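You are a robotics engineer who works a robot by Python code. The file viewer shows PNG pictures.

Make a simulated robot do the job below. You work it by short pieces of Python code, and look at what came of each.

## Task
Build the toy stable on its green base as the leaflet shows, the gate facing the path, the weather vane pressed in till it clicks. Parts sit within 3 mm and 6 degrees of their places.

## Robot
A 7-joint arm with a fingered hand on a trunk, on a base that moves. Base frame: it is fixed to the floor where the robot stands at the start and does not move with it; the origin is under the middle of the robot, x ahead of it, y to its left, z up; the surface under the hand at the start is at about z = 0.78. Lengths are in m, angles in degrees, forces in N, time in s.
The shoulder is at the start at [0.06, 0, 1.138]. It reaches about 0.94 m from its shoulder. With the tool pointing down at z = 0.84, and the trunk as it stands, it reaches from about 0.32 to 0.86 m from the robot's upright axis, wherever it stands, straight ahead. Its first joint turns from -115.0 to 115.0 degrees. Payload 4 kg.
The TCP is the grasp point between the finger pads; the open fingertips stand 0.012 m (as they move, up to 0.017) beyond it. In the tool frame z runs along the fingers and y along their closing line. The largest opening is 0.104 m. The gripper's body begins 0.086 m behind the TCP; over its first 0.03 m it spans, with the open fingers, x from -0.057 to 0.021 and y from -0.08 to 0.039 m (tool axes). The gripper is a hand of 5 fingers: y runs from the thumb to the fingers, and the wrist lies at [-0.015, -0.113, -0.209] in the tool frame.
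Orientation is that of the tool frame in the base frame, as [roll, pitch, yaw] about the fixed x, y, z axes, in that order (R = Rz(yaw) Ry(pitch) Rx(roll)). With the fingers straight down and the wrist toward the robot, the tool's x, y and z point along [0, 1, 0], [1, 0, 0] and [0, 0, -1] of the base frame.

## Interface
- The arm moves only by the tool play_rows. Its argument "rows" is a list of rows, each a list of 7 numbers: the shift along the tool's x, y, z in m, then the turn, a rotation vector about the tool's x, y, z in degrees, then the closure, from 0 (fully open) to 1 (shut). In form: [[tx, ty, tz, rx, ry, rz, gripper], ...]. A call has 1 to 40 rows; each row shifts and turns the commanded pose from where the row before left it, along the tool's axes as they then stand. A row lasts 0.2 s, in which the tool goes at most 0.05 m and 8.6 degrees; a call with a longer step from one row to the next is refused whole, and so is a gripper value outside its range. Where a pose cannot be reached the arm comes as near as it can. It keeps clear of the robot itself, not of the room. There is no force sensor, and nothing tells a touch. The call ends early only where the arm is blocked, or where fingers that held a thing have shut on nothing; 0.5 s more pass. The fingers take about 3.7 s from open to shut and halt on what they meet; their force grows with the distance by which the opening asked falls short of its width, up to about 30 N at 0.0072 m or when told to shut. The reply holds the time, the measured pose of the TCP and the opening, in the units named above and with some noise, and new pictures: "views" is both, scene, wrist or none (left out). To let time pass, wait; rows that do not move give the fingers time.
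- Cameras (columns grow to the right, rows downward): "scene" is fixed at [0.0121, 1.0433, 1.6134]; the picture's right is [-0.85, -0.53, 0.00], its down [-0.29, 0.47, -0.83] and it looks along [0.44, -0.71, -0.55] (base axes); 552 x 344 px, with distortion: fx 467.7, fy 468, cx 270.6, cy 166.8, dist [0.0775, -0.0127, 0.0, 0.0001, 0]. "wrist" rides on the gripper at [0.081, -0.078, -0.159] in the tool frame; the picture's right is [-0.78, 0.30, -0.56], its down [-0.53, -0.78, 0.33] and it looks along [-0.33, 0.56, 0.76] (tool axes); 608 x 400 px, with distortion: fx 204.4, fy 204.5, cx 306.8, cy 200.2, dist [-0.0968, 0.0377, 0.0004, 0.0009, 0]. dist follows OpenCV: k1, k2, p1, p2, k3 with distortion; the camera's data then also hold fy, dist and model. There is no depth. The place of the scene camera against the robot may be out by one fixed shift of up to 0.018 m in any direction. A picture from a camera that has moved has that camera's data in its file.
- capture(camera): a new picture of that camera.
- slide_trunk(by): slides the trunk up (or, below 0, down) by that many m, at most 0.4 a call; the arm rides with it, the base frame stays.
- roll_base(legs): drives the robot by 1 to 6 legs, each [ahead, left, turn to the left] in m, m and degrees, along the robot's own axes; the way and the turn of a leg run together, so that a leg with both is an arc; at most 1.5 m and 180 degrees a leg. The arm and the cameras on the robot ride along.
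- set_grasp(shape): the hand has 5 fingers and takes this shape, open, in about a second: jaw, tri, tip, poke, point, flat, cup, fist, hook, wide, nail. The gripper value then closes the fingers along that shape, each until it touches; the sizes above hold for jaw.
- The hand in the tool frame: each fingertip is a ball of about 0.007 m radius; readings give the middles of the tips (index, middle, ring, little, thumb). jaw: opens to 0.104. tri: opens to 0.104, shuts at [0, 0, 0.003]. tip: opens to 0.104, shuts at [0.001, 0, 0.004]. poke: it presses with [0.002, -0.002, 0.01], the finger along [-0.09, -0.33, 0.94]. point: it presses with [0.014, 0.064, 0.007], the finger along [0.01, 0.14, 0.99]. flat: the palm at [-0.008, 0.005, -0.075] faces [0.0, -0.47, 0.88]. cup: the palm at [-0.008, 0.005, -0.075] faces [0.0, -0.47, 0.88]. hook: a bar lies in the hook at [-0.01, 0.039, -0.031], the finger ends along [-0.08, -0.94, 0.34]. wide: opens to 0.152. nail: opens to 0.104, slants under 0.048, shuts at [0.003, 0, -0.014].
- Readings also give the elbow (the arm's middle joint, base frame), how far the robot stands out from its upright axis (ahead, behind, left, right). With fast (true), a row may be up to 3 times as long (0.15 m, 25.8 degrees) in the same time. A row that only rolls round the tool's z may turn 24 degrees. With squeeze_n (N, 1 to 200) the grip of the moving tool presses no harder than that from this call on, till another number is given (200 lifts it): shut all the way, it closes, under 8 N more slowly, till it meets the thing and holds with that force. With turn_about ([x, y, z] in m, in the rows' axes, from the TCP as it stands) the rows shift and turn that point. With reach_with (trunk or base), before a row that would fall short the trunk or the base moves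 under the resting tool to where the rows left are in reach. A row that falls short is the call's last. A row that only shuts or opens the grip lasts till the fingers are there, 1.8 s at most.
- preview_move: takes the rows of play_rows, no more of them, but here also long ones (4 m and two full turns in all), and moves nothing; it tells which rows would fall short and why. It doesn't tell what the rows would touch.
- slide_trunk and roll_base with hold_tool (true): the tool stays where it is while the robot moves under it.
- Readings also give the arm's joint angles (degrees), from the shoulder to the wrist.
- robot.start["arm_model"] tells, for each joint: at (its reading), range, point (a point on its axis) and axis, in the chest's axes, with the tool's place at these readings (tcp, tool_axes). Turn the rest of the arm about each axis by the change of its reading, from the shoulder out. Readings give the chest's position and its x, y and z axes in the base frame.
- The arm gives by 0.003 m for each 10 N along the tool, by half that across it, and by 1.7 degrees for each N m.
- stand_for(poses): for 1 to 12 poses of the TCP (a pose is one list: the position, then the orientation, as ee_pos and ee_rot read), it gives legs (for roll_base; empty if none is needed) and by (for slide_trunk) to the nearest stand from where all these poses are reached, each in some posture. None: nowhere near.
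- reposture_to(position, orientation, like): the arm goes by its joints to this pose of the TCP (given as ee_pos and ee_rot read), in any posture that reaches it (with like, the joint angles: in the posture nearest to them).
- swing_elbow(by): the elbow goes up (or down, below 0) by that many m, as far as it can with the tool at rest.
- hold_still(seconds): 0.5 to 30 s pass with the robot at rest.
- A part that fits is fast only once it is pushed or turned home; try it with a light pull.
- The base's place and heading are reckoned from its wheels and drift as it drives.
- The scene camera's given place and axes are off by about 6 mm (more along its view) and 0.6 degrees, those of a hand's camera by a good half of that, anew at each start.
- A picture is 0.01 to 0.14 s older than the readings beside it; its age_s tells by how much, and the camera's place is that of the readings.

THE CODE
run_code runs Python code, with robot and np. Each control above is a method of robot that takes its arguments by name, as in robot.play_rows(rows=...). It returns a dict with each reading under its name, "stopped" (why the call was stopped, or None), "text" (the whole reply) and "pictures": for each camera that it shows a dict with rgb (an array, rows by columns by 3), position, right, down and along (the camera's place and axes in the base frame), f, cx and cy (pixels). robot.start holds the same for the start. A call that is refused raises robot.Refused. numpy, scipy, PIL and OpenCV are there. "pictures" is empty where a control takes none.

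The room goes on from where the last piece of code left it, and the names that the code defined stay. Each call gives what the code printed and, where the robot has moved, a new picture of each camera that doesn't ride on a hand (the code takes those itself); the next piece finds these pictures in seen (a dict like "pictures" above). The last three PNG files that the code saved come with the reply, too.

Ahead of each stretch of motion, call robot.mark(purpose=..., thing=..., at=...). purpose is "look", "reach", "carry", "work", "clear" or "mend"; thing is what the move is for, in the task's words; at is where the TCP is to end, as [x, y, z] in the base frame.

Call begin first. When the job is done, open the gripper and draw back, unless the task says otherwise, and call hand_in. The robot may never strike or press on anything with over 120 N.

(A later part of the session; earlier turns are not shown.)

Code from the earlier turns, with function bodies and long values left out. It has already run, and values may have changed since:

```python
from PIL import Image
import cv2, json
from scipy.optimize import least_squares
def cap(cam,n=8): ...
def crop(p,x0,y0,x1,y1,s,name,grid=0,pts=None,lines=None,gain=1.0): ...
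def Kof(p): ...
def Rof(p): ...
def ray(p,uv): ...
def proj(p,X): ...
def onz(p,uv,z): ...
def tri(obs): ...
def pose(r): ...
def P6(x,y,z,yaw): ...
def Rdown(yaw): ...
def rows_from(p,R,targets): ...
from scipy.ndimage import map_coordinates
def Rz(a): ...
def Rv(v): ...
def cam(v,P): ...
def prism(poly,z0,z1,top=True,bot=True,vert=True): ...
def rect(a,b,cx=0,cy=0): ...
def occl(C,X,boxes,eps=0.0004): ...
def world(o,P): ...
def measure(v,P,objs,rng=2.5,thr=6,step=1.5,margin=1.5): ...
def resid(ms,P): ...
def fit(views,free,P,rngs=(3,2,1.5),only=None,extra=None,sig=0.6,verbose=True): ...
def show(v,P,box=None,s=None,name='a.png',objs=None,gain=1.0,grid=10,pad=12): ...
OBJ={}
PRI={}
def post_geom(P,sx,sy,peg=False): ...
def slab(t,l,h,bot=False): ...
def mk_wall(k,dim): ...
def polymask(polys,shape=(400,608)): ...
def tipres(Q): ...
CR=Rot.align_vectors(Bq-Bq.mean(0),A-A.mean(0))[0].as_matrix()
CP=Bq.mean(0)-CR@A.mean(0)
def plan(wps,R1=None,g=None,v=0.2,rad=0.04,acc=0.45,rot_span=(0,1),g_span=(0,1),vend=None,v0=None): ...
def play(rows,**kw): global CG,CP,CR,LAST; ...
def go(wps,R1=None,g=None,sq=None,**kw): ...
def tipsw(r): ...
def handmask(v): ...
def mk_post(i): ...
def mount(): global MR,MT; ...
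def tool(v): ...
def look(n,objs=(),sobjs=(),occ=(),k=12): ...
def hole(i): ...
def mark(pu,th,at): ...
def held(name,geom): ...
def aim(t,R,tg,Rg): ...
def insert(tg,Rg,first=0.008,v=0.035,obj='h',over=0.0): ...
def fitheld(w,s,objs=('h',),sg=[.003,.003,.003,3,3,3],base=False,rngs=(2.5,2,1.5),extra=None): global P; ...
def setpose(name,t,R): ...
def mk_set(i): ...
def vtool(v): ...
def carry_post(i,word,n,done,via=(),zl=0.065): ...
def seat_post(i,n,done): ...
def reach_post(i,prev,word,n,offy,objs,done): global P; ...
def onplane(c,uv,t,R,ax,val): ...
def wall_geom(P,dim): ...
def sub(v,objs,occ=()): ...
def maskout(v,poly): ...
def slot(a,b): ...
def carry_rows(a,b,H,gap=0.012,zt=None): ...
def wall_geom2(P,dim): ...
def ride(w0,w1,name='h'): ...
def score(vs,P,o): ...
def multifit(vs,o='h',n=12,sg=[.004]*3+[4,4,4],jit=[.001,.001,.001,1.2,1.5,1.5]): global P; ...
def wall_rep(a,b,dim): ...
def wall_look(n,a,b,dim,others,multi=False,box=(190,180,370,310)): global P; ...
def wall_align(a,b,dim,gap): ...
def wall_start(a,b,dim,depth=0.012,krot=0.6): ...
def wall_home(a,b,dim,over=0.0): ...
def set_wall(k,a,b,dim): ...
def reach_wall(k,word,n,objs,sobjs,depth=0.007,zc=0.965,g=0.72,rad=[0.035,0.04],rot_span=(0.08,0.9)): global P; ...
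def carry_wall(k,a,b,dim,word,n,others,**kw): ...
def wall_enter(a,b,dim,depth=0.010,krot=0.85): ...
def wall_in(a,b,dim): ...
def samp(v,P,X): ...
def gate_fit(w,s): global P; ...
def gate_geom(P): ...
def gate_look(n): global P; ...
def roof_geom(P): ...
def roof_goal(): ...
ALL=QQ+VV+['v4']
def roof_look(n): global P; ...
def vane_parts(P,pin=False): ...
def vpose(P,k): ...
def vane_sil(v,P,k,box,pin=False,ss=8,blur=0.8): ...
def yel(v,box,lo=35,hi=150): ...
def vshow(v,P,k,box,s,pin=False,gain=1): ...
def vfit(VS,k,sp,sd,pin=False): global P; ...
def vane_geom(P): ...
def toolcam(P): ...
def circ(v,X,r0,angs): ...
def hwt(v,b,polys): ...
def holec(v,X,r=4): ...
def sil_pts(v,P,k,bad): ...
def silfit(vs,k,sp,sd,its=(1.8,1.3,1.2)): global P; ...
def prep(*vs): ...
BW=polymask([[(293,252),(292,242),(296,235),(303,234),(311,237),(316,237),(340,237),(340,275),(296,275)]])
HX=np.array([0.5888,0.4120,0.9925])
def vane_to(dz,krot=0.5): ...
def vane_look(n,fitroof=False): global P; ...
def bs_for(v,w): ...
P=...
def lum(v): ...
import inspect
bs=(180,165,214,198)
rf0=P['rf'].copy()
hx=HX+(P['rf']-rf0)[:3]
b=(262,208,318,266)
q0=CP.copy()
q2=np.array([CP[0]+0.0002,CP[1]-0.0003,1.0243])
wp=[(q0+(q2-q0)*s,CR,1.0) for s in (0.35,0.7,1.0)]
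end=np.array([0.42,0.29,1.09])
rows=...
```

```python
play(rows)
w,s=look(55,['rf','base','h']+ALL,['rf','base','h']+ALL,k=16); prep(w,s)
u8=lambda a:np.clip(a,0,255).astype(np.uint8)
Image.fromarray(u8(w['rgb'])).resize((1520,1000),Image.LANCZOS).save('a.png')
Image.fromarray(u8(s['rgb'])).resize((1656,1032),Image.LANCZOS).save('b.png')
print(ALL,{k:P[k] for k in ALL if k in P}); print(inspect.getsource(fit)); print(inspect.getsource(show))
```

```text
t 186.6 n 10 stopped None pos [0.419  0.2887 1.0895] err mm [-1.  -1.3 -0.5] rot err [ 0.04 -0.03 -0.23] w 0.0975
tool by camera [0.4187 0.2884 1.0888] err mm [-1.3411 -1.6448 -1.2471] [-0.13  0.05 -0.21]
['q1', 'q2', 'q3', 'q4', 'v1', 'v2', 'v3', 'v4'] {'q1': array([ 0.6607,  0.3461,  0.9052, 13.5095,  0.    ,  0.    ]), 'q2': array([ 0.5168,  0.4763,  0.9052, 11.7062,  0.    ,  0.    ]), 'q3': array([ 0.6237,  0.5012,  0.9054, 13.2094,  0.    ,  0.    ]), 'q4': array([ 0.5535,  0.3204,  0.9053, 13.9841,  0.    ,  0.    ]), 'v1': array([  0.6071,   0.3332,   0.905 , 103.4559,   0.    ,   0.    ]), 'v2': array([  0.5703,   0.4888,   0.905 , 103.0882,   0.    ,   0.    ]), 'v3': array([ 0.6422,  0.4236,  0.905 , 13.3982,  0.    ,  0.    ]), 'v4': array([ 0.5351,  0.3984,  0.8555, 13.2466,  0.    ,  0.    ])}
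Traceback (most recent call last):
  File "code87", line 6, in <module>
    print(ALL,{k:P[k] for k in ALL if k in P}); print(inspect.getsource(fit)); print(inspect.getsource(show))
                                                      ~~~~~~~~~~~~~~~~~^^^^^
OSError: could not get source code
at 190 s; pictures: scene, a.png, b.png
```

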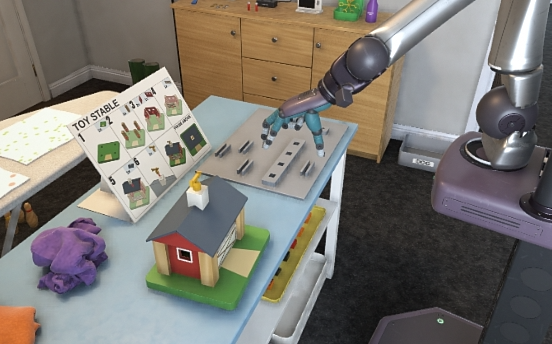

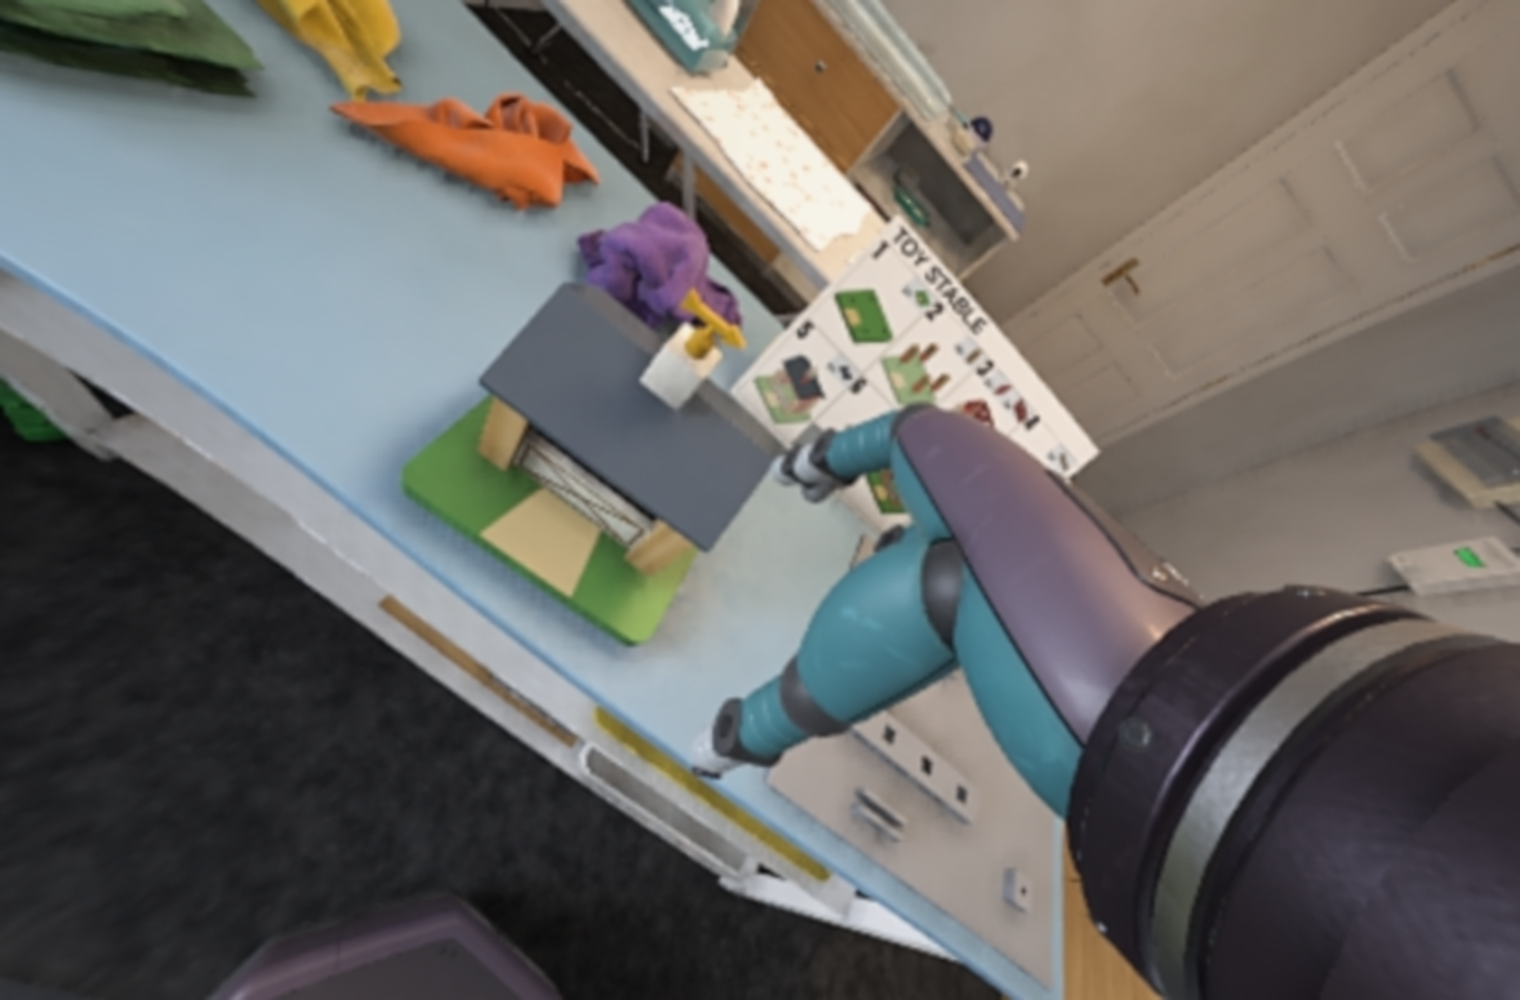

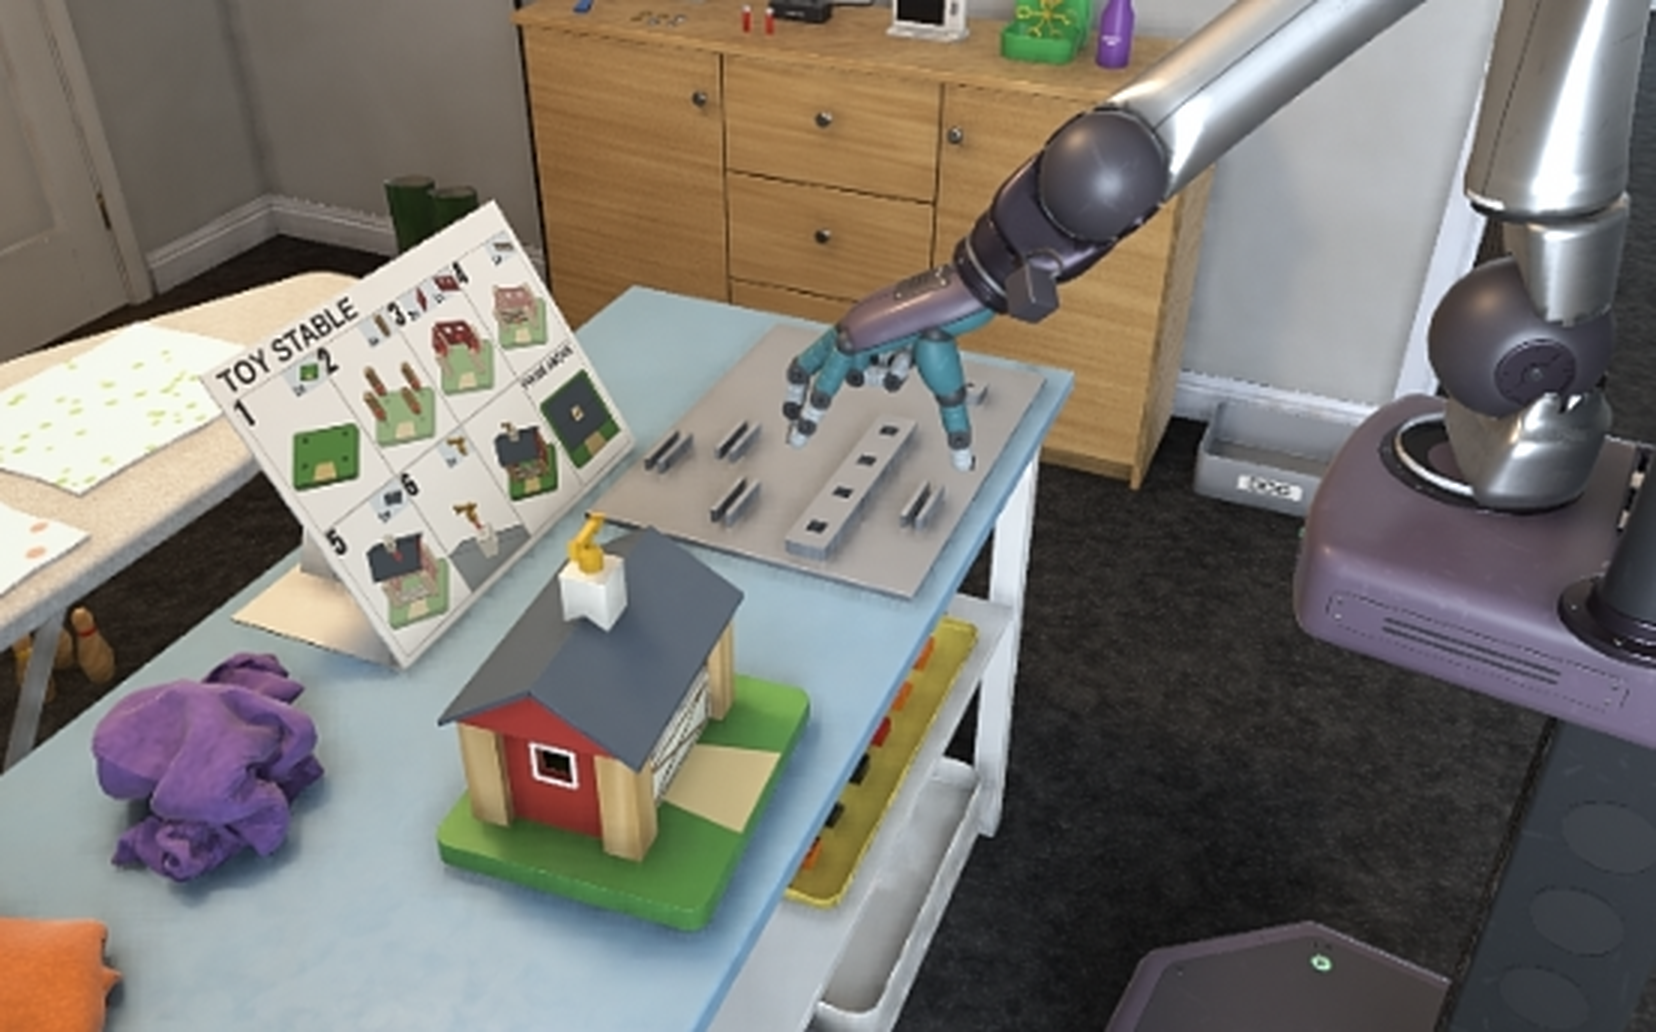

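```python
e='e_W55';P[e]=np.zeros(6);PRI[e]=np.zeros(6)
Pb={k:np.array(v).copy() for k,v in P.items() if k in ALL+['rf','h']}
fr={e:[.0015]*3+[.15]*3,'rf':[.002,.002,.003,1,1,1]}
for k in ['q2','q3','q4','v2','v4']: fr[k]=[.001,.001,.001,1.5,0,0]
P=fit([sub(W55,['rf','base']+ALL,['h']),sub(S55,['rf','base']+ALL,['h'])],fr,P,rngs=(2.5,1.5,1.5),verbose=2)
for k in ['rf','q2','q3','q4','v2','v4']: print(k,1000*(P[k]-(rf0 if k=='rf' else Pb[k]))[:3],(P[k]-Pb[k])[3:])
P['h']=np.r_[HX+(P['rf']-rf0)[:3]+[0,0,.0003],14,0,0]
nb=lambda *a,**k:False
print(type(BW))
try:
    silfit([(W55,np.zeros_like(BW) if isinstance(BW,np.ndarray) else type(BW)()),(S55,np.zeros((344,552),bool) if isinstance(BW,np.ndarray) else type(BW)())],'h',[.0003,.0003,.002,5,4,4],[0]*12)
except Exception as ex:
    print(ex); silfit([(W55,nb),(S55,nb)],'h',[.0003,.0003,.002,5,4,4],[0]*12)
print('vane - cupola',1000*(P['h']-P['rf'])[:3],(P['h']-P['rf'])[3:])
b=(250,108,306,168);bs=(180,165,214,202)
Image.fromarray(np.hstack([crop(W55,*b,14,None,10),vshow(W55,P,'h',b,14,False)])).save('a.png');Image.fromarray(np.hstack([crop(S55,*bs,20,None,5),vshow(S55,P,'h',bs,20,False)])).save('b.png')
Image.fromarray(crop(S55,118,108,215,215,10,None,50)).save('c.png')
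```

```text
e_W55 [ 0.0004 -0.0001  0.0013 -0.0133  0.0715  0.013 ] +- [0.0007 0.0008 0.0006 0.0904 0.097  0.0954]
rf [ 0.5854  0.4126  0.9921 13.4996 -0.2874 -1.833 ] +- [0.0003 0.0003 0.0003 0.1228 0.1262 0.1372]
q2 [ 0.5169  0.4765  0.9054 13.0405  0.      0.    ] +- [0.0002 0.0003 0.0006 0.7958]
q3 [ 0.624   0.5016  0.9054 13.8712  0.      0.    ] +- [0.0007 0.0006 0.0008 1.0148]
q4 [ 0.5532  0.3212  0.9056 14.1054  0.      0.    ] +- [0.0004 0.0005 0.0008 0.9138]
v2 [  0.5703   0.4895   0.9045 102.7943   0.       0.    ] +- [0.0006 0.0006 0.0007 1.0948]
v4 [ 0.5355  0.3985  0.856  13.2402  0.      0.    ] +- [0.0006 0.001  0.0008 0.3369]
W55/rf:268,0.23 W55/base:164,0.11 W55/q2:51,0.16 W55/q4:45,0.39 W55/v4:84,0.20 S55/rf:300,0.23 S55/base:159,0.20 S55/q2:70,0.14 S55/q3:69,0.09 S55/q4:49,0.14 S55/v2:32,0.08 S55/v4:25,0.68
rf [-3.3438  0.8805 -0.2576] [-0.3238 -0.4562 -1.8358]
q2 [0.1207 0.1562 0.1906] [1.3342 0.     0.    ]
q3 [0.3022 0.4088 0.0132] [0.6618 0.     0.    ]
q4 [-0.3173  0.7665  0.3029] [0.1214 0.     0.    ]
v2 [ 0.0319  0.7148 -0.5151] [-0.294  0.     0.   ]
v4 [0.4057 0.0962 0.4769] [-0.0064  0.      0.    ]
<class 'numpy.ndarray'>
[ 0.5859  0.4127  0.9951 15.0556 -1.1054  3.4428] [0.0086 0.0148 0.003  0.0301 0.003  0.0254 0.0028 0.008  0.0059 0.012  0.004  0.0135] [101, 56] 29.8 +- [0.0003 0.0002 0.0003 1.0943 0.5823 0.7948]
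vane - cupola [0.5377 0.0994 2.9955] [ 1.556  -0.818   5.2757]
at 190 s; pictures: a.png, b.png, c.png
```

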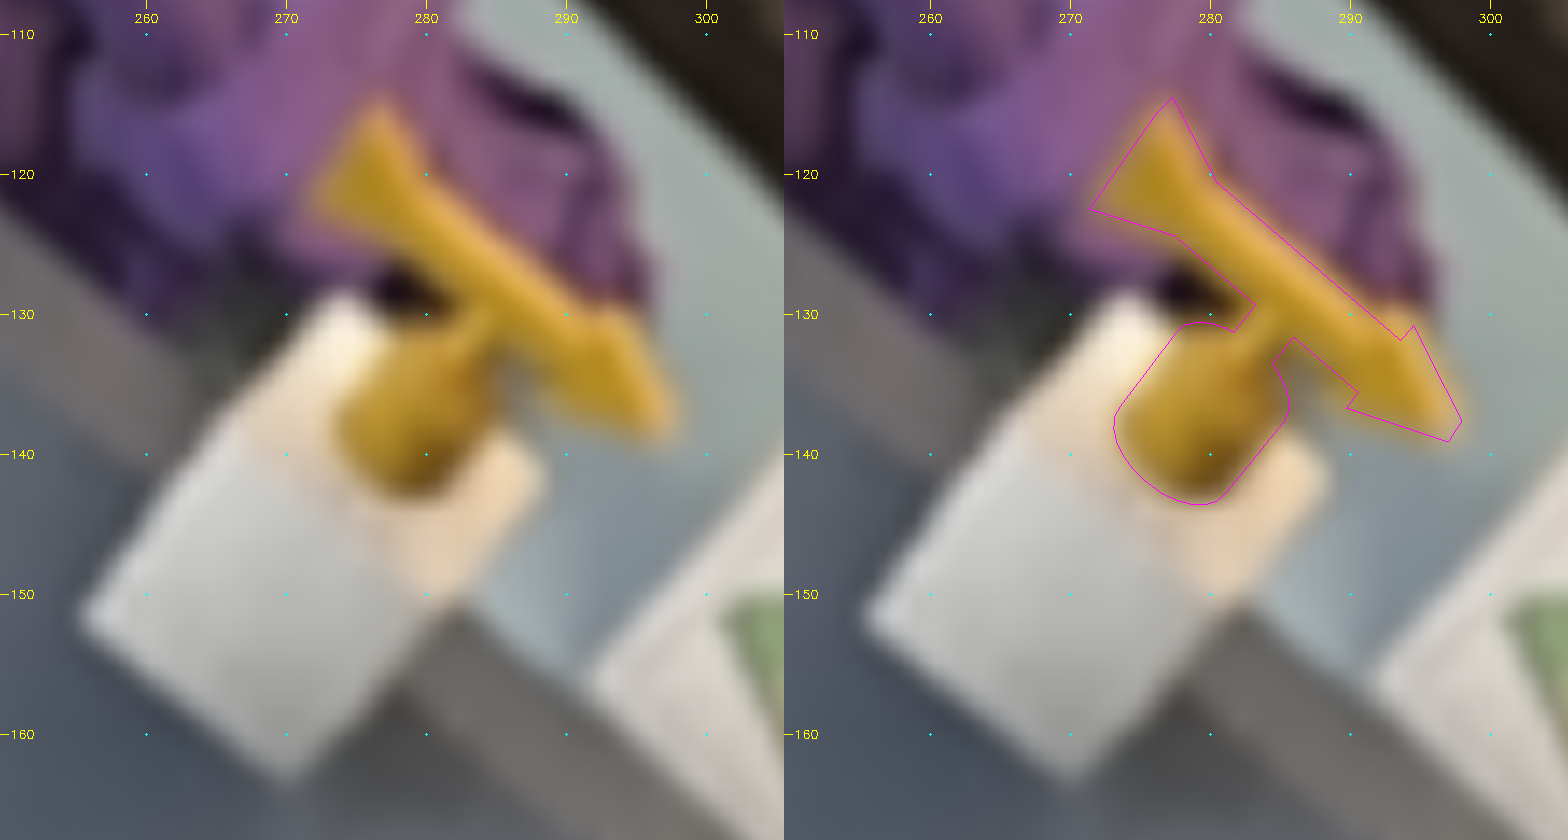

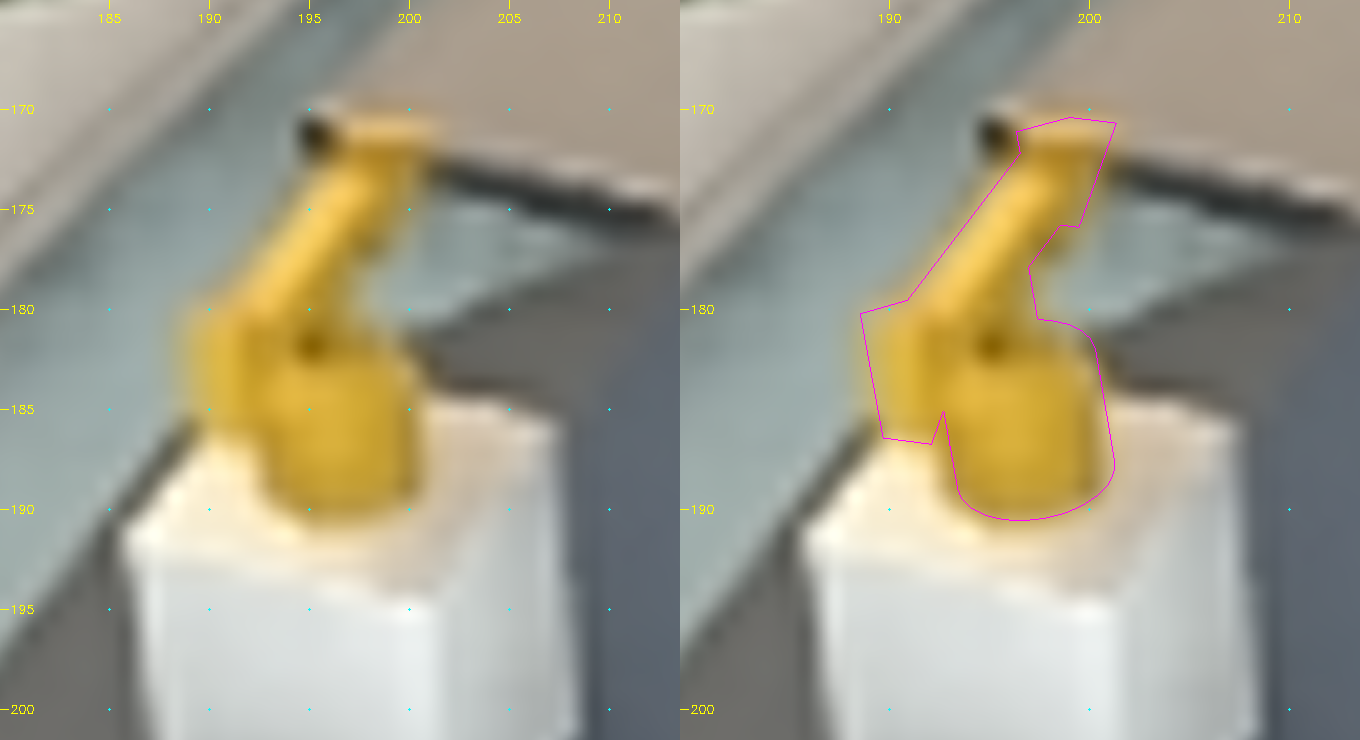

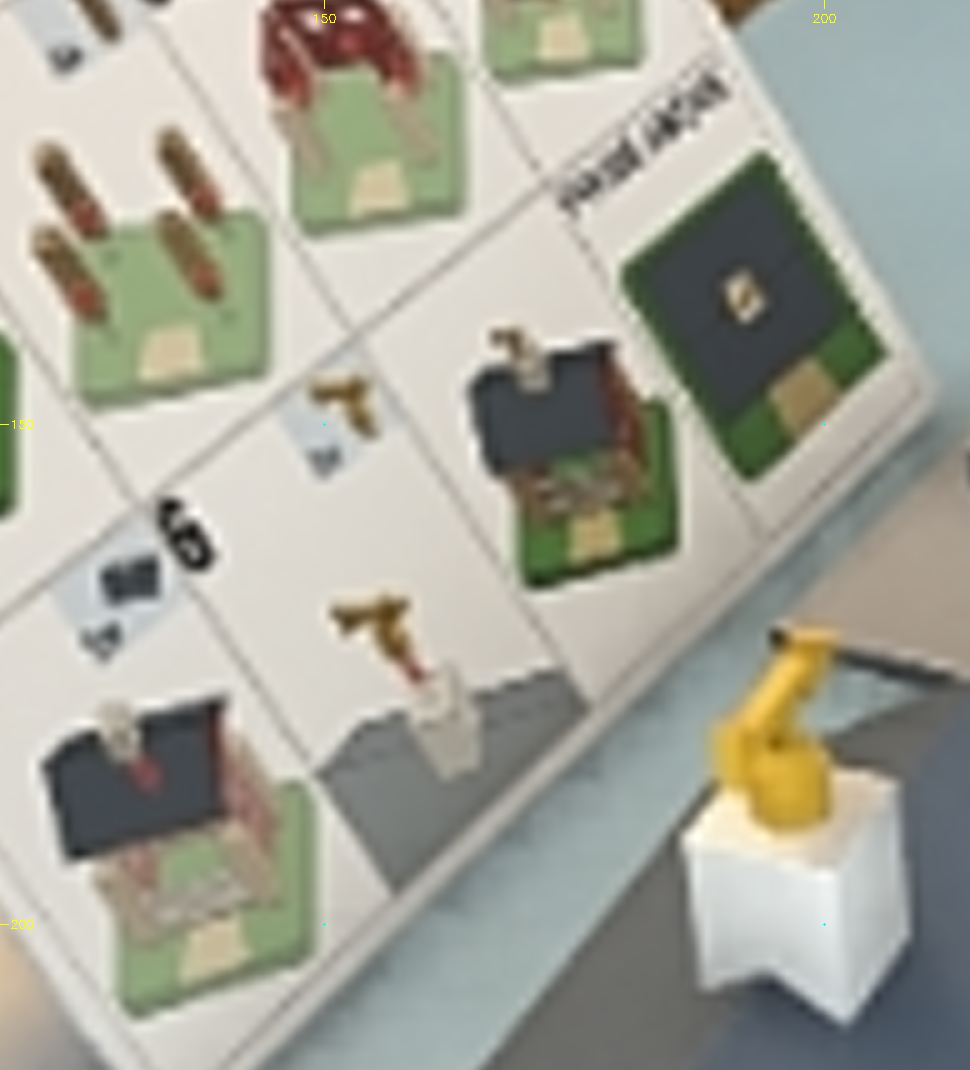

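```python
from scipy.ndimage import gaussian_filter, shift as ndshift
def reg(A,B,box):
    x0,y0,x1,y1=box; yy,xx=np.mgrid[y0:y1,x0:x1]
    a=gaussian_filter(A['rgb'].astype(float),(0.8,0.8,0)); b=gaussian_filter(B['rgb'].astype(float),(0.8,0.8,0))
    a=a[y0:y1,x0:x1]; b=b[y0-8:y1+8,x0-8:x1+8]
    def f(p):
        s=np.stack([map_coordinates(b[...,c],[yy-y0+8+p[1],xx-x0+8+p[0]],order=3) for c in range(3)],-1)
        return (s*p[2]+p[3]-a).ravel()
    r=least_squares(f,[0,0,1,0],loss='soft_l1',f_scale=4,diff_step=None,x_scale=[1,1,.1,10]); return r.x[:2].round(2)
boxes={'eaveL':(142,232,156,246),'eaveF':(207,249,219,259),'apex':(168,224,184,238),'cupL':(183,196,193,209),'cupR':(198,200,211,212),'eaveR':(241,192,252,204),'baseL':(142,272,154,292),'baseF':(225,298,242,314),'post':(198,275,218,292)}
for nm,B in [('47',S47),('51',S51),('52',S52),('53',S53),('54',S54),('55',S55)]:
    print(nm,{k:tuple(float(z) for z in reg(S50,B,bx)) for k,bx in boxes.items()})
rf55=P['rf'].copy()
Q=dict(P);Q['rf']=rf0.copy()
show(W55,Q,(155,100,325,265),name='a.png'); show(W55,P,(155,100,325,265),name='b.png')
Image.fromarray(np.hstack([crop(v,140,165,255,295,7,None,50) for v in (S50,S55)])).save('c.png')
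```

```text
47 {'eaveL': (-0.0, 0.0), 'eaveF': (-0.02, -0.01), 'apex': (0.01, -0.01), 'cupL': (0.0, -0.02), 'cupR': (-0.05, 0.02), 'eaveR': (0.0, 0.0), 'baseL': (0.0, 0.0), 'baseF': (0.01, -0.01), 'post': (0.02, 0.0)}
51 {'eaveL': (0.0, -0.01), 'eaveF': (0.03, -0.02), 'apex': (-0.01, -0.0), 'cupL': (0.0, 0.01), 'cupR': (-0.05, 0.02), 'eaveR': (-0.0, 0.01), 'baseL': (0.01, 0.0), 'baseF': (0.02, 0.01), 'post': (0.01, -0.03)}
52 {'eaveL': (0.18, 0.17), 'eaveF': (0.33, -0.01), 'apex': (0.32, 0.05), 'cupL': (0.14, -0.03), 'cupR': (0.21, 0.03), 'eaveR': (0.09, 0.02), 'baseL': (-0.0, -0.0), 'baseF': (0.02, 0.02), 'post': (0.01, -0.06)}
53 {'eaveL': (-0.01, -0.31), 'eaveF': (0.27, -0.32), 'apex': (0.27, -0.31), 'cupL': (0.01, -0.41), 'cupR': (0.05, -0.5), 'eaveR': (-0.13, -0.65), 'baseL': (-0.0, -0.0), 'baseF': (0.01, 0.03), 'post': (-0.01, -0.03)}
54 {'eaveL': (0.14, 0.24), 'eaveF': (0.29, 0.04), 'apex': (0.27, 0.17), 'cupL': (0.06, 0.1), 'cupR': (0.15, 0.06), 'eaveR': (-0.03, 0.04), 'baseL': (0.0, -0.0), 'baseF': (0.01, 0.02), 'post': (0.04, 0.0)}
55 {'eaveL': (0.13, 0.24), 'eaveF': (0.34, 0.02), 'apex': (0.29, 0.18), 'cupL': (0.07, 0.04), 'cupR': (0.1, 0.05), 'eaveR': (-0.02, 0.04), 'baseL': (0.0, 0.0), 'baseF': (-0.07, 0.04), 'post': (-0.02, -0.07)}
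at 190 s; pictures: a.png, b.png, c.png
```

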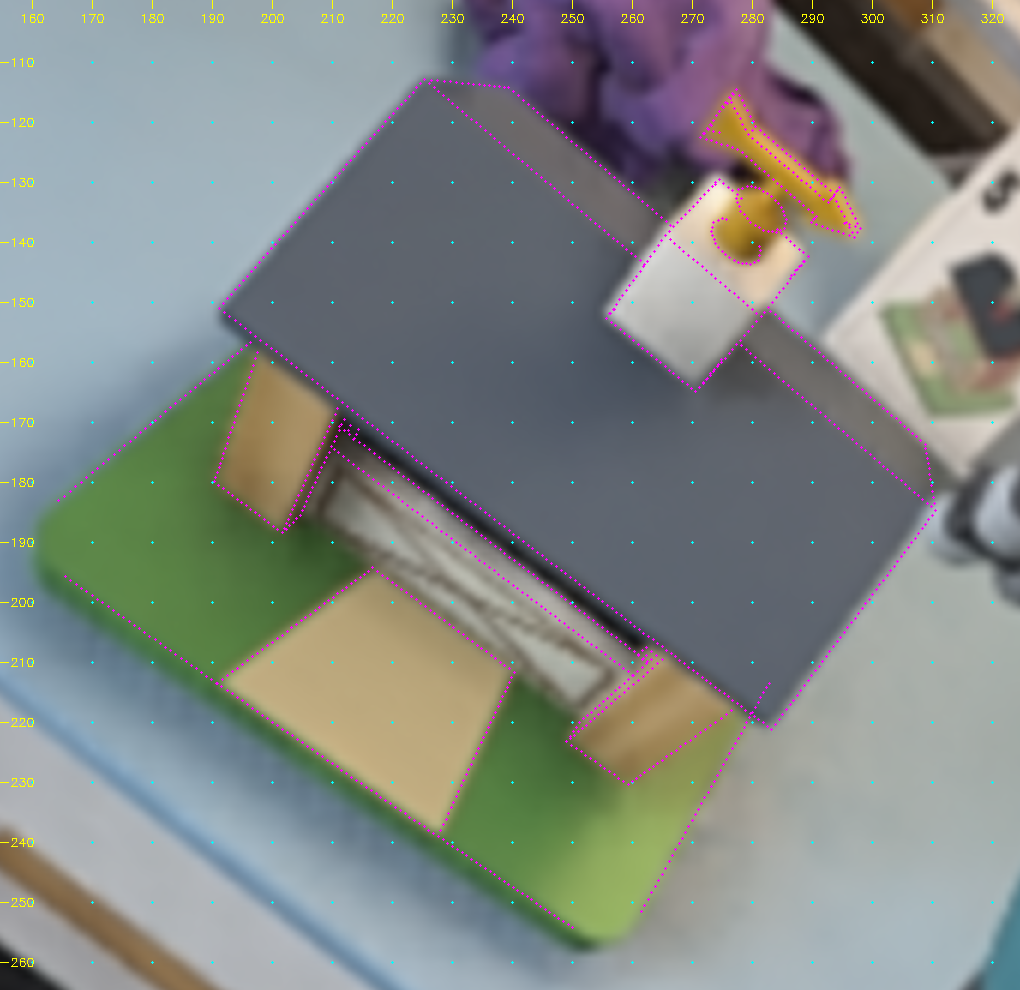

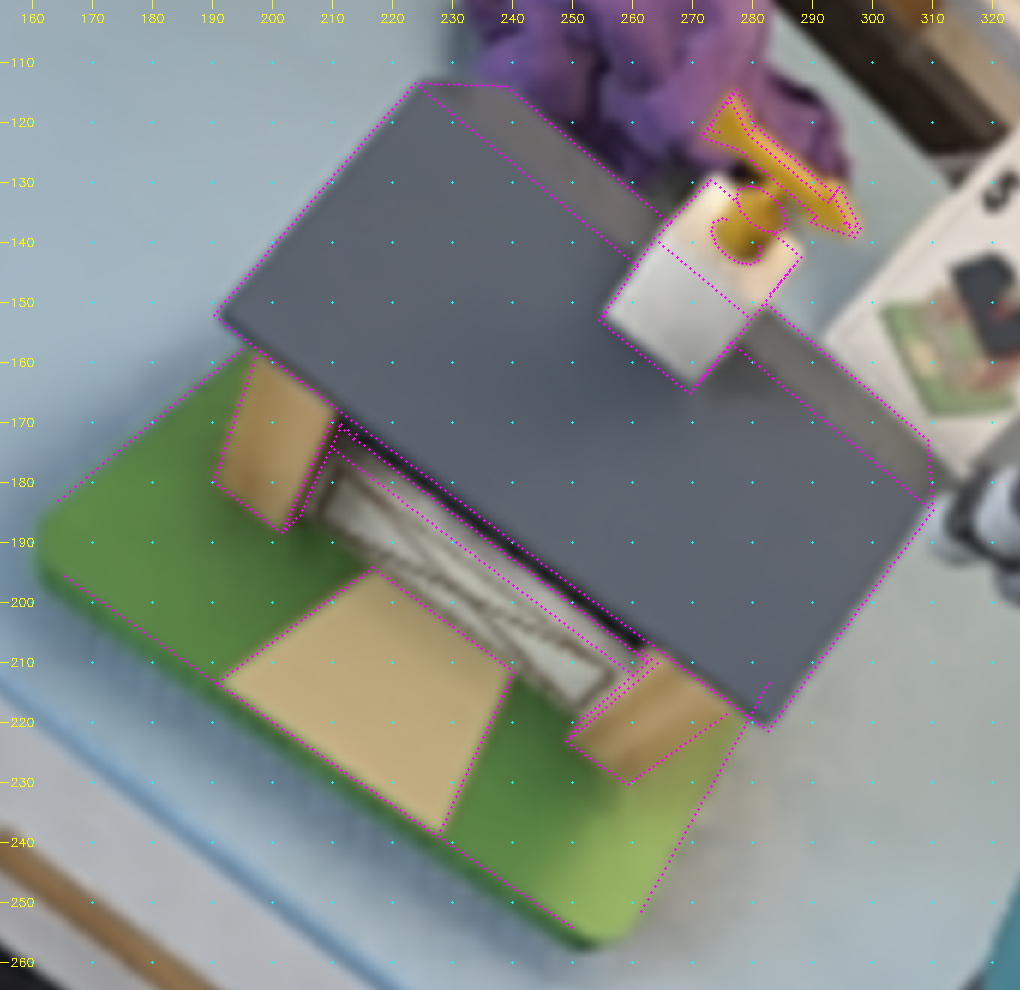

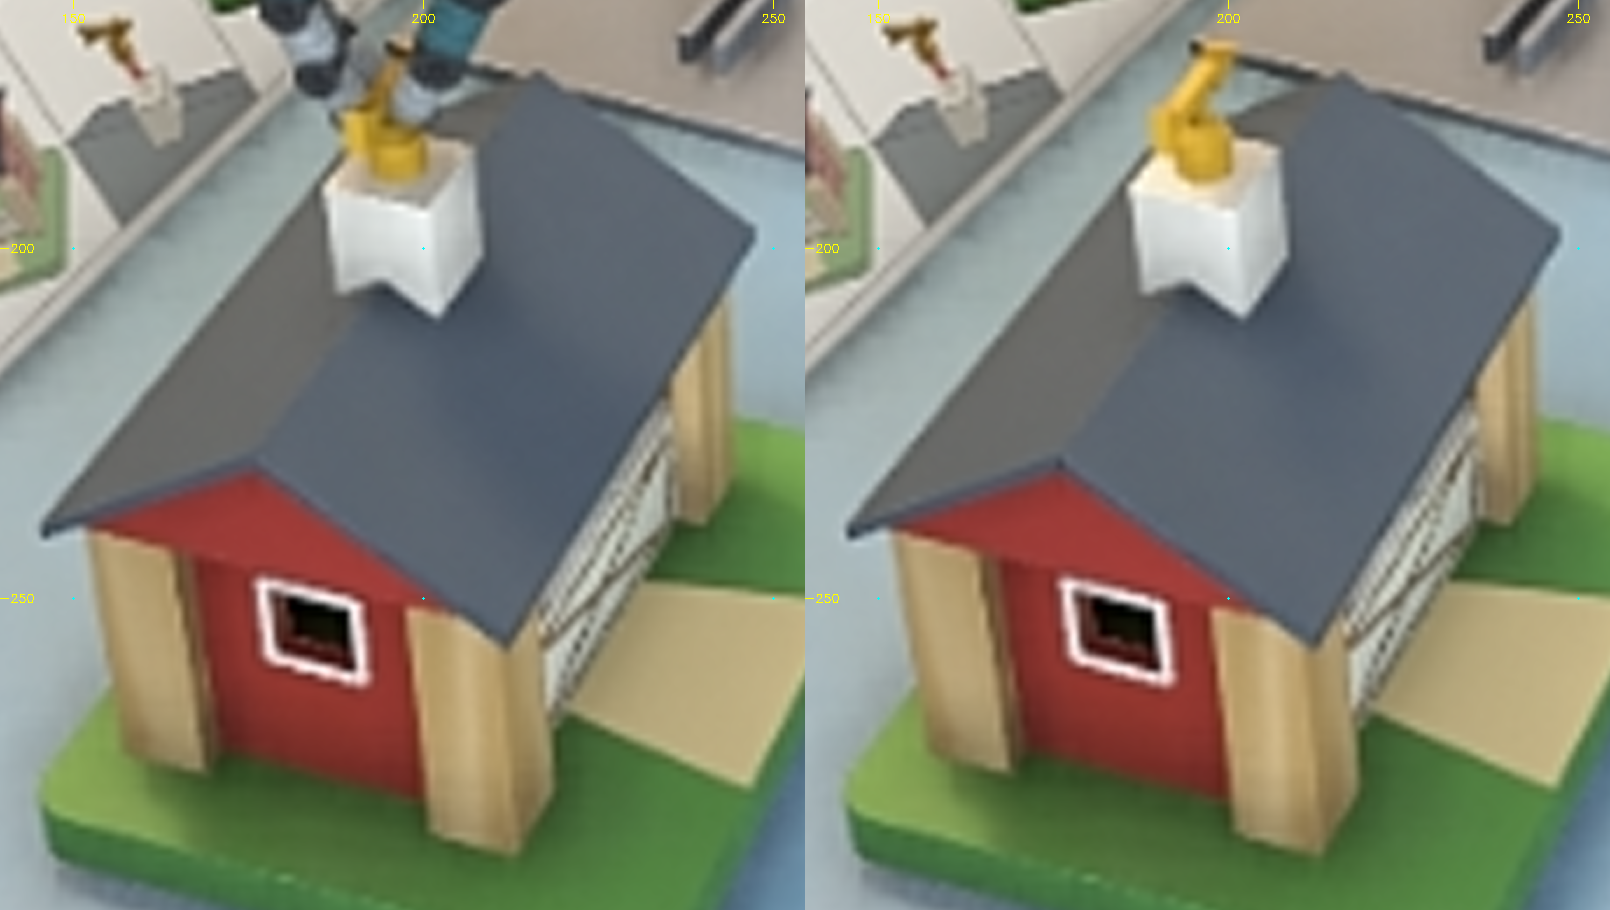

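```python
P['rf']=rf0+np.array([-0.0003,0.0002,0,0.35,0,0])
P['h']=np.r_[HX+(P['rf']-rf0)[:3]+[0,0,.0003],14,0,0]
Z=(np.zeros_like(BW),np.zeros((344,552),bool))
silfit([(W55,Z[0]),(S55,Z[1])],'h',[.002,.002,.002,5,4,4],[0]*12)
print('free: vane - cupola',1000*(P['h']-P['rf'])[:3],(P['h']-P['rf'])[3:])
silfit([(W55,Z[0]),(S55,Z[1]),(W54,BW)],'h',[.002,.002,.002,5,4,4],[0]*12)
print('three views: vane - cupola',1000*(P['h']-P['rf'])[:3],(P['h']-P['rf'])[3:])
Image.fromarray(np.hstack([crop(W55,*b,14,None,10),vshow(W55,P,'h',b,14,False)])).save('a.png');Image.fromarray(np.hstack([crop(S55,*bs,20,None,5),vshow(S55,P,'h',bs,20,False)])).save('b.png')
s0=robot.start['pictures'].get('scene')
if s0 is not None: Image.fromarray(np.vstack([u8(s0['rgb']),u8(S55['rgb'])])).resize((1104,1376),Image.LANCZOS).save('c.png')
```

```text
[ 0.5875  0.4128  0.9948 14.9251 -0.7217  0.9999] [0.0086 0.0148 0.003  0.0301 0.003  0.0254 0.0028 0.008  0.0059 0.012  0.004  0.0135] [103, 54] 22.0 +- [0.0004 0.0002 0.0003 1.1289 0.6459 0.9014]
free: vane - cupola [-0.925   0.8926  2.3677] [ 1.1134 -0.7934  1.1305]
[ 0.5871  0.4129  0.9949 15.3256 -1.2453  0.5984] [0.0086 0.0148 0.003  0.0301 0.003  0.0254 0.0028 0.008  0.0059 0.012  0.004  0.0135] [103, 54, 83] 32.3 +- [0.0003 0.0002 0.0003 0.5631 0.4245 0.6592]
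three views: vane - cupola [-1.3989  0.9424  2.4949] [ 1.5139 -1.3171  0.729 ]
at 190 s; pictures: a.png, b.png, c.png
```

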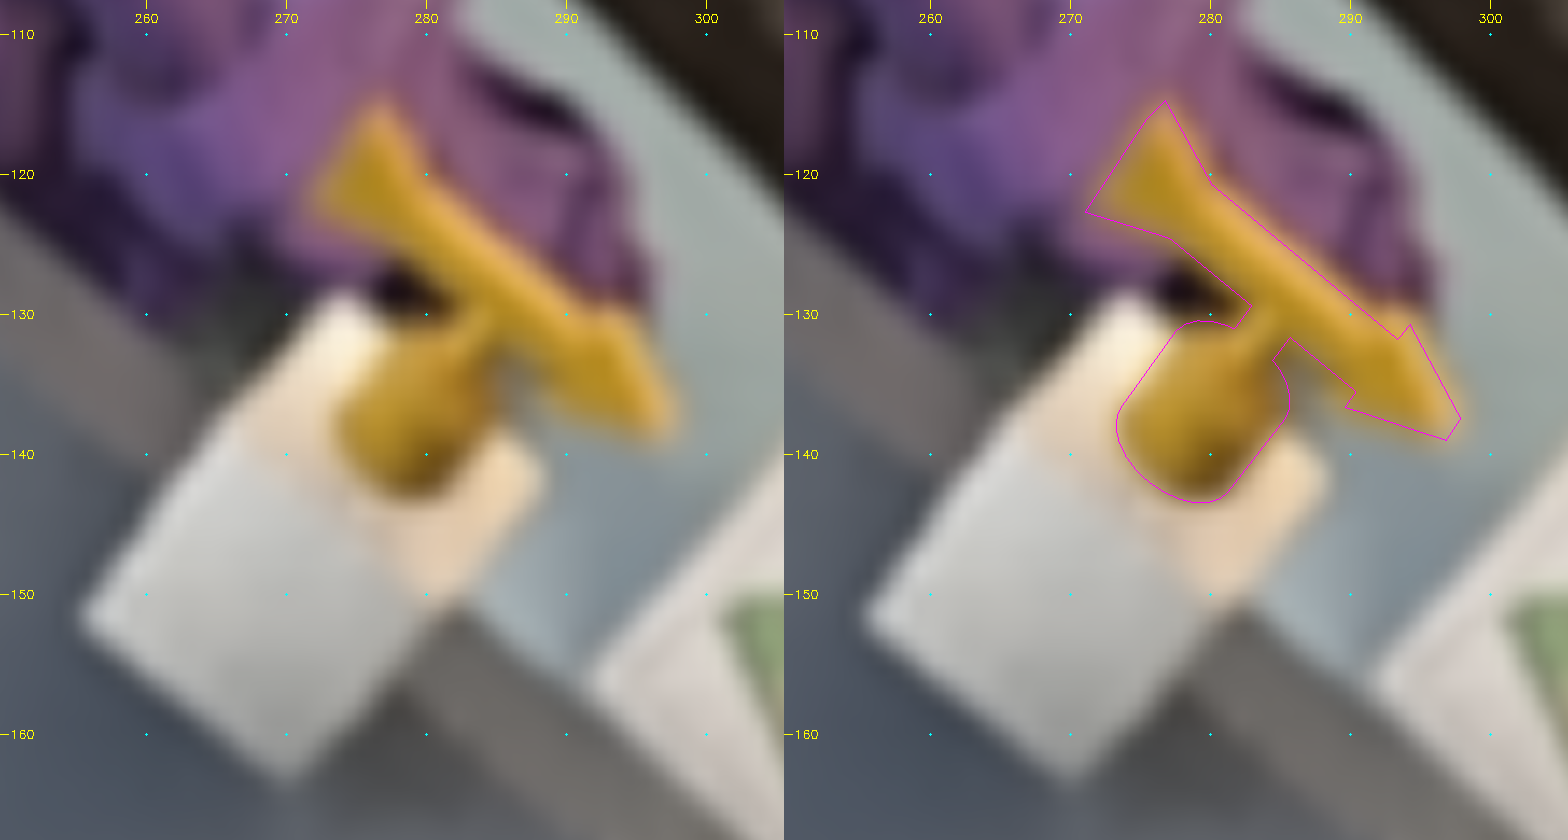

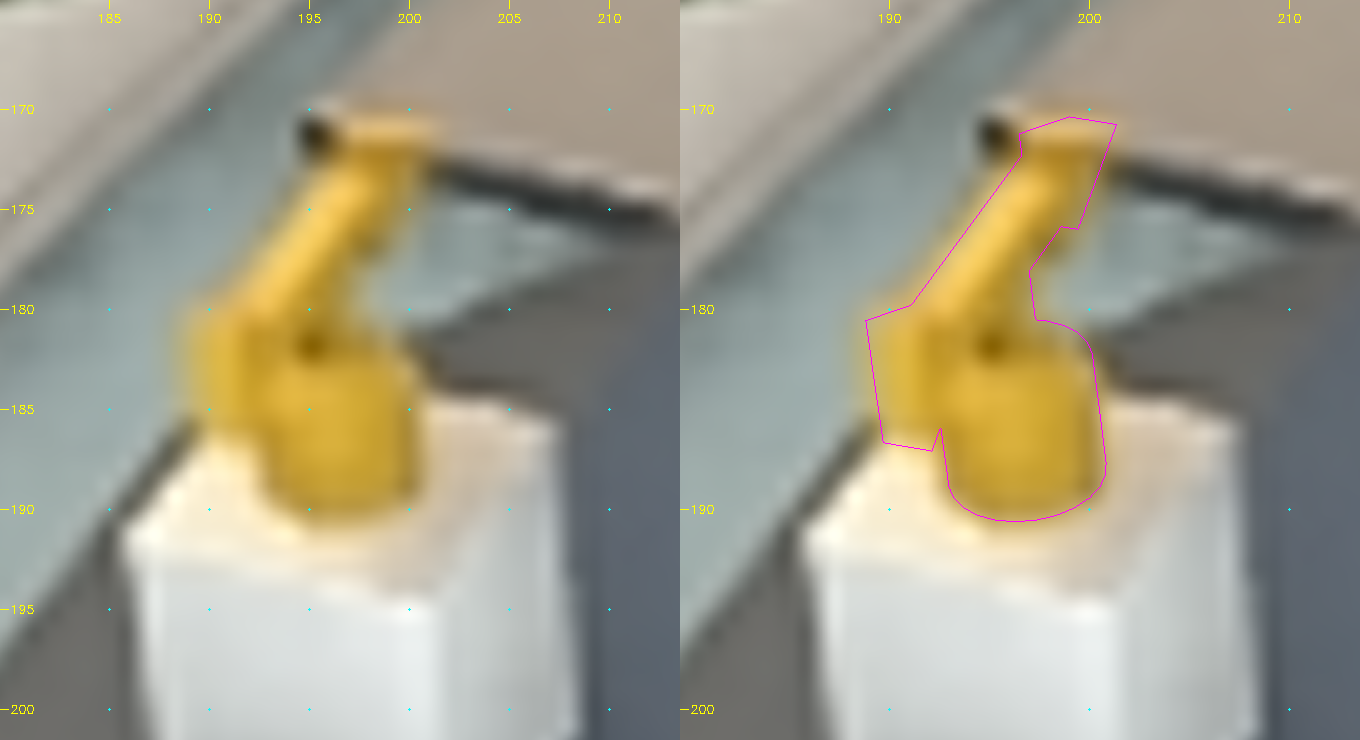

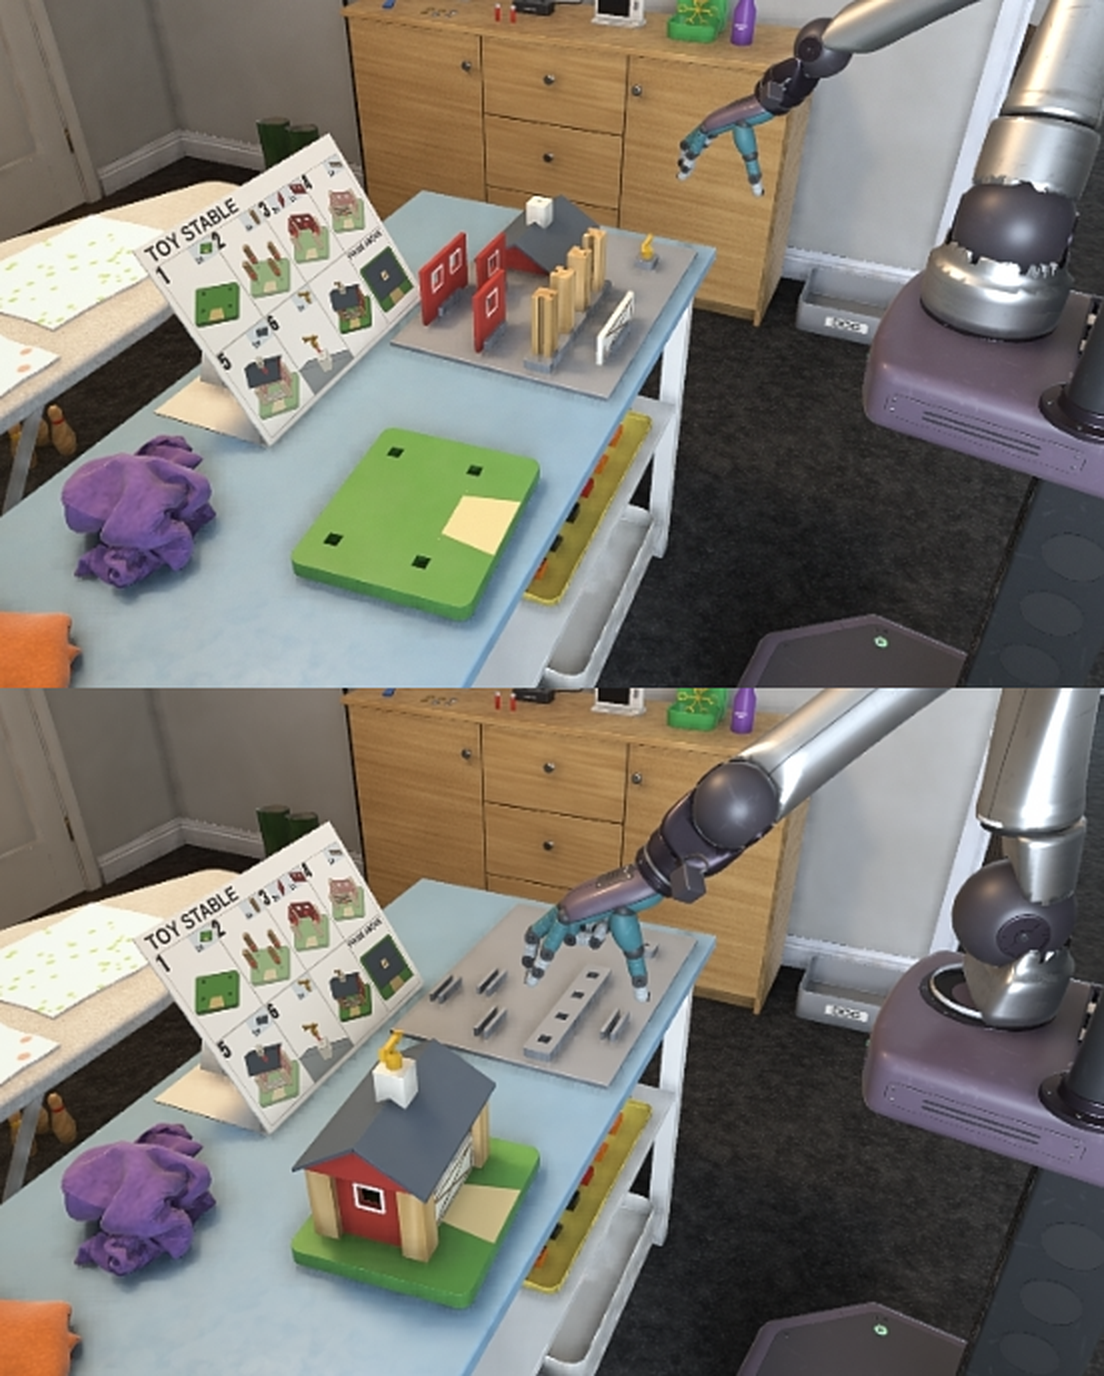

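```python
print({k:v for k,v in P.items() if not k.startswith('e_')})
o=OBJ['rf'](P); print(type(o[2]), len(o[2]))
for v in (W54,W55,S55):
    c=cam(v,P); d=c['position']-HX; print(v['name'],d,np.degrees(np.arctan2(d[2],np.hypot(*d[:2]))),np.degrees(np.arctan2(d[1],d[0])),proj(c,HX))
# rectify the cupola's top plane in each view
def rect(v,z=0,half=0.028,res=0.0001):
    t,R=vpose(P,'rf'); u=np.arange(-half,half+1e-9,res); A,B=np.meshgrid(-u,-u)
    X=t+np.stack([B,A,np.full_like(A,z)],-1).reshape(-1,3)@R.T; q=proj(cam(v,P),X)
    im=np.stack([map_coordinates(v['rgb'][...,c].astype(float),[q[:,1],q[:,0]],order=3) for c in range(3)],-1).reshape(len(u),len(u),3)
    im=u8(im).copy(); n=len(u)//2
    cv2.circle(im,(n,n),int(0.0086/res),(255,0,255),1); cv2.circle(im,(n,n),int(0.00445/res),(0,255,255),1)
    cv2.rectangle(im,(n-180,n-180),(n+180,n+180),(255,0,255),1); return im
Image.fromarray(np.vstack([np.hstack([rect(v) for v in (W54,W55,S55)]),np.hstack([rect(v) for v in (W43,W47,S41)])])).save('a.png')
```

```text
{'cal_scene': array([ 0.0037,  0.0032,  0.0136, -0.1262, -0.0043, -0.1898]), 'cal_wrist': array([-0.0015,  0.0025, -0.0038,  0.2527, -0.0331,  0.1396]), 'tray': array([0.4917, 0.0814, 0.7891, 8.5322, 0.3594, 0.4791]), 'row': array([0.6186, 0.0488, 0.9044, 0.068 ]), 'postdim': array([0.0148, 0.0046, 0.0063, 0.0997, 0.0081, 0.0147]), 'th': array([0.0085]), 'w1': array([ 0.7195,  0.0451,  0.8888,  8.6426, -0.1604,  0.3792]), 'w2': array([ 0.7852, -0.0561,  0.889 ,  8.4987, -0.0426,  0.5696]), 'w3': array([ 0.8373,  0.0025,  0.889 ,  8.1009, -0.2673,  0.8012]), 'g': array([ 0.5512, -0.051 ,  0.8401,  8.4788,  0.0512, -0.7079]), 'sdim': array([0.0911, 0.1   ]), 'bdim': array([0.141, 0.1  ]), 'gdim': array([0.1415, 0.0505]), 'base': array([ 0.5888,  0.4112,  0.805 ,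 13.214 ]), 'basedim': array([ 0.055 ,  0.08  ,  0.0083,  0.09  , -0.13  ,  0.1248,  0.02  ]), 'path': array([-0.0589,  0.0329,  0.0456]), 'p1': array([0.6169, 0.0499, 0.9061, 8.6821, 0.    , 0.    ]), 'p2': array([ 0.6268, -0.0172,  0.9066,  9.7605,  0.    ,  0.    ]), 'p3': array([ 0.637 , -0.0844,  0.9064,  9.1073,  0.    ,  0.    ]), 'p4': array([ 0.647 , -0.1517,  0.9066,  8.768 ,  0.    ,  0.    ]), 'h': array([ 0.5871,  0.4129,  0.9949, 15.3256, -1.2453,  0.5984]), 'q1': array([ 0.6607,  0.3461,  0.9052, 13.5095,  0.    ,  0.    ]), 'q2': array([ 0.5169,  0.4765,  0.9054, 13.0405,  0.    ,  0.    ]), 'q3': array([ 0.624 ,  0.5016,  0.9054, 13.8712,  0.    ,  0.    ]), 'q4': array([ 0.5532,  0.3212,  0.9056, 14.1054,  0.    ,  0.    ]), 'win': array([ 0.0185, -0.0327,  0.0002,  0.0299]), 'cham': array([0.0025, 0.004 ]), 'v1': array([  0.6071,   0.3332,   0.905 , 103.4559,   0.    ,   0.    ]), 'v2': array([  0.5703,   0.4895,   0.9045, 102.7943,   0.    ,   0.    ]), 'v3': array([ 0.6422,  0.4236,  0.905 , 13.3982,  0.    ,  0.    ]), 'rdim': array([0.018 , 0.0315, 0.1054, 0.0783, 0.0812, 0.0964, 0.086 ]), 'roof': array([ 0.8073, -0.2396,  0.8867,  8.5891,  0.    ,  0.    ]), 'v4': array([ 0.5355,  0.3985,  0.856 , 13.2402,  0.    ,  0.    ]), 'vd': array([0.0086, 0.0148, 0.003 , 0.0301, 0.003 , 0.0254, 0.0028, 0.008 , 0.0059, 0.012 , 0.004 , 0.0135]), 'vane': array([ 0.6176, -0.2924,  0.8067,  8.8225,  0.    ,  0.    ]), 'rf': array([ 0.5884,  0.4119,  0.9924, 13.8117,  0.0717, -0.1305]), 'rack': array([0.617 , 0.0499, 0.8066, 8.4201, 0.0088, 0.0677]), 'stand': array([ 0.6175, -0.2928,  0.8069,  0.018 ])}
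<class 'list'> 24
W54 [-0.1195  0.0491  0.1858] 55.19362163161454 157.65164176526105 [[291.4428 245.2177]]
W55 [-0.2869 -0.0771  0.2503] 40.120394526674396 -164.96328196641477 [[277.7278 140.4071]]
S55 [-0.5749  0.6213  0.6107] 35.811373568386735 132.7790094974961 [[196.5996 188.6499]]
at 190 s; pictures: a.png
```

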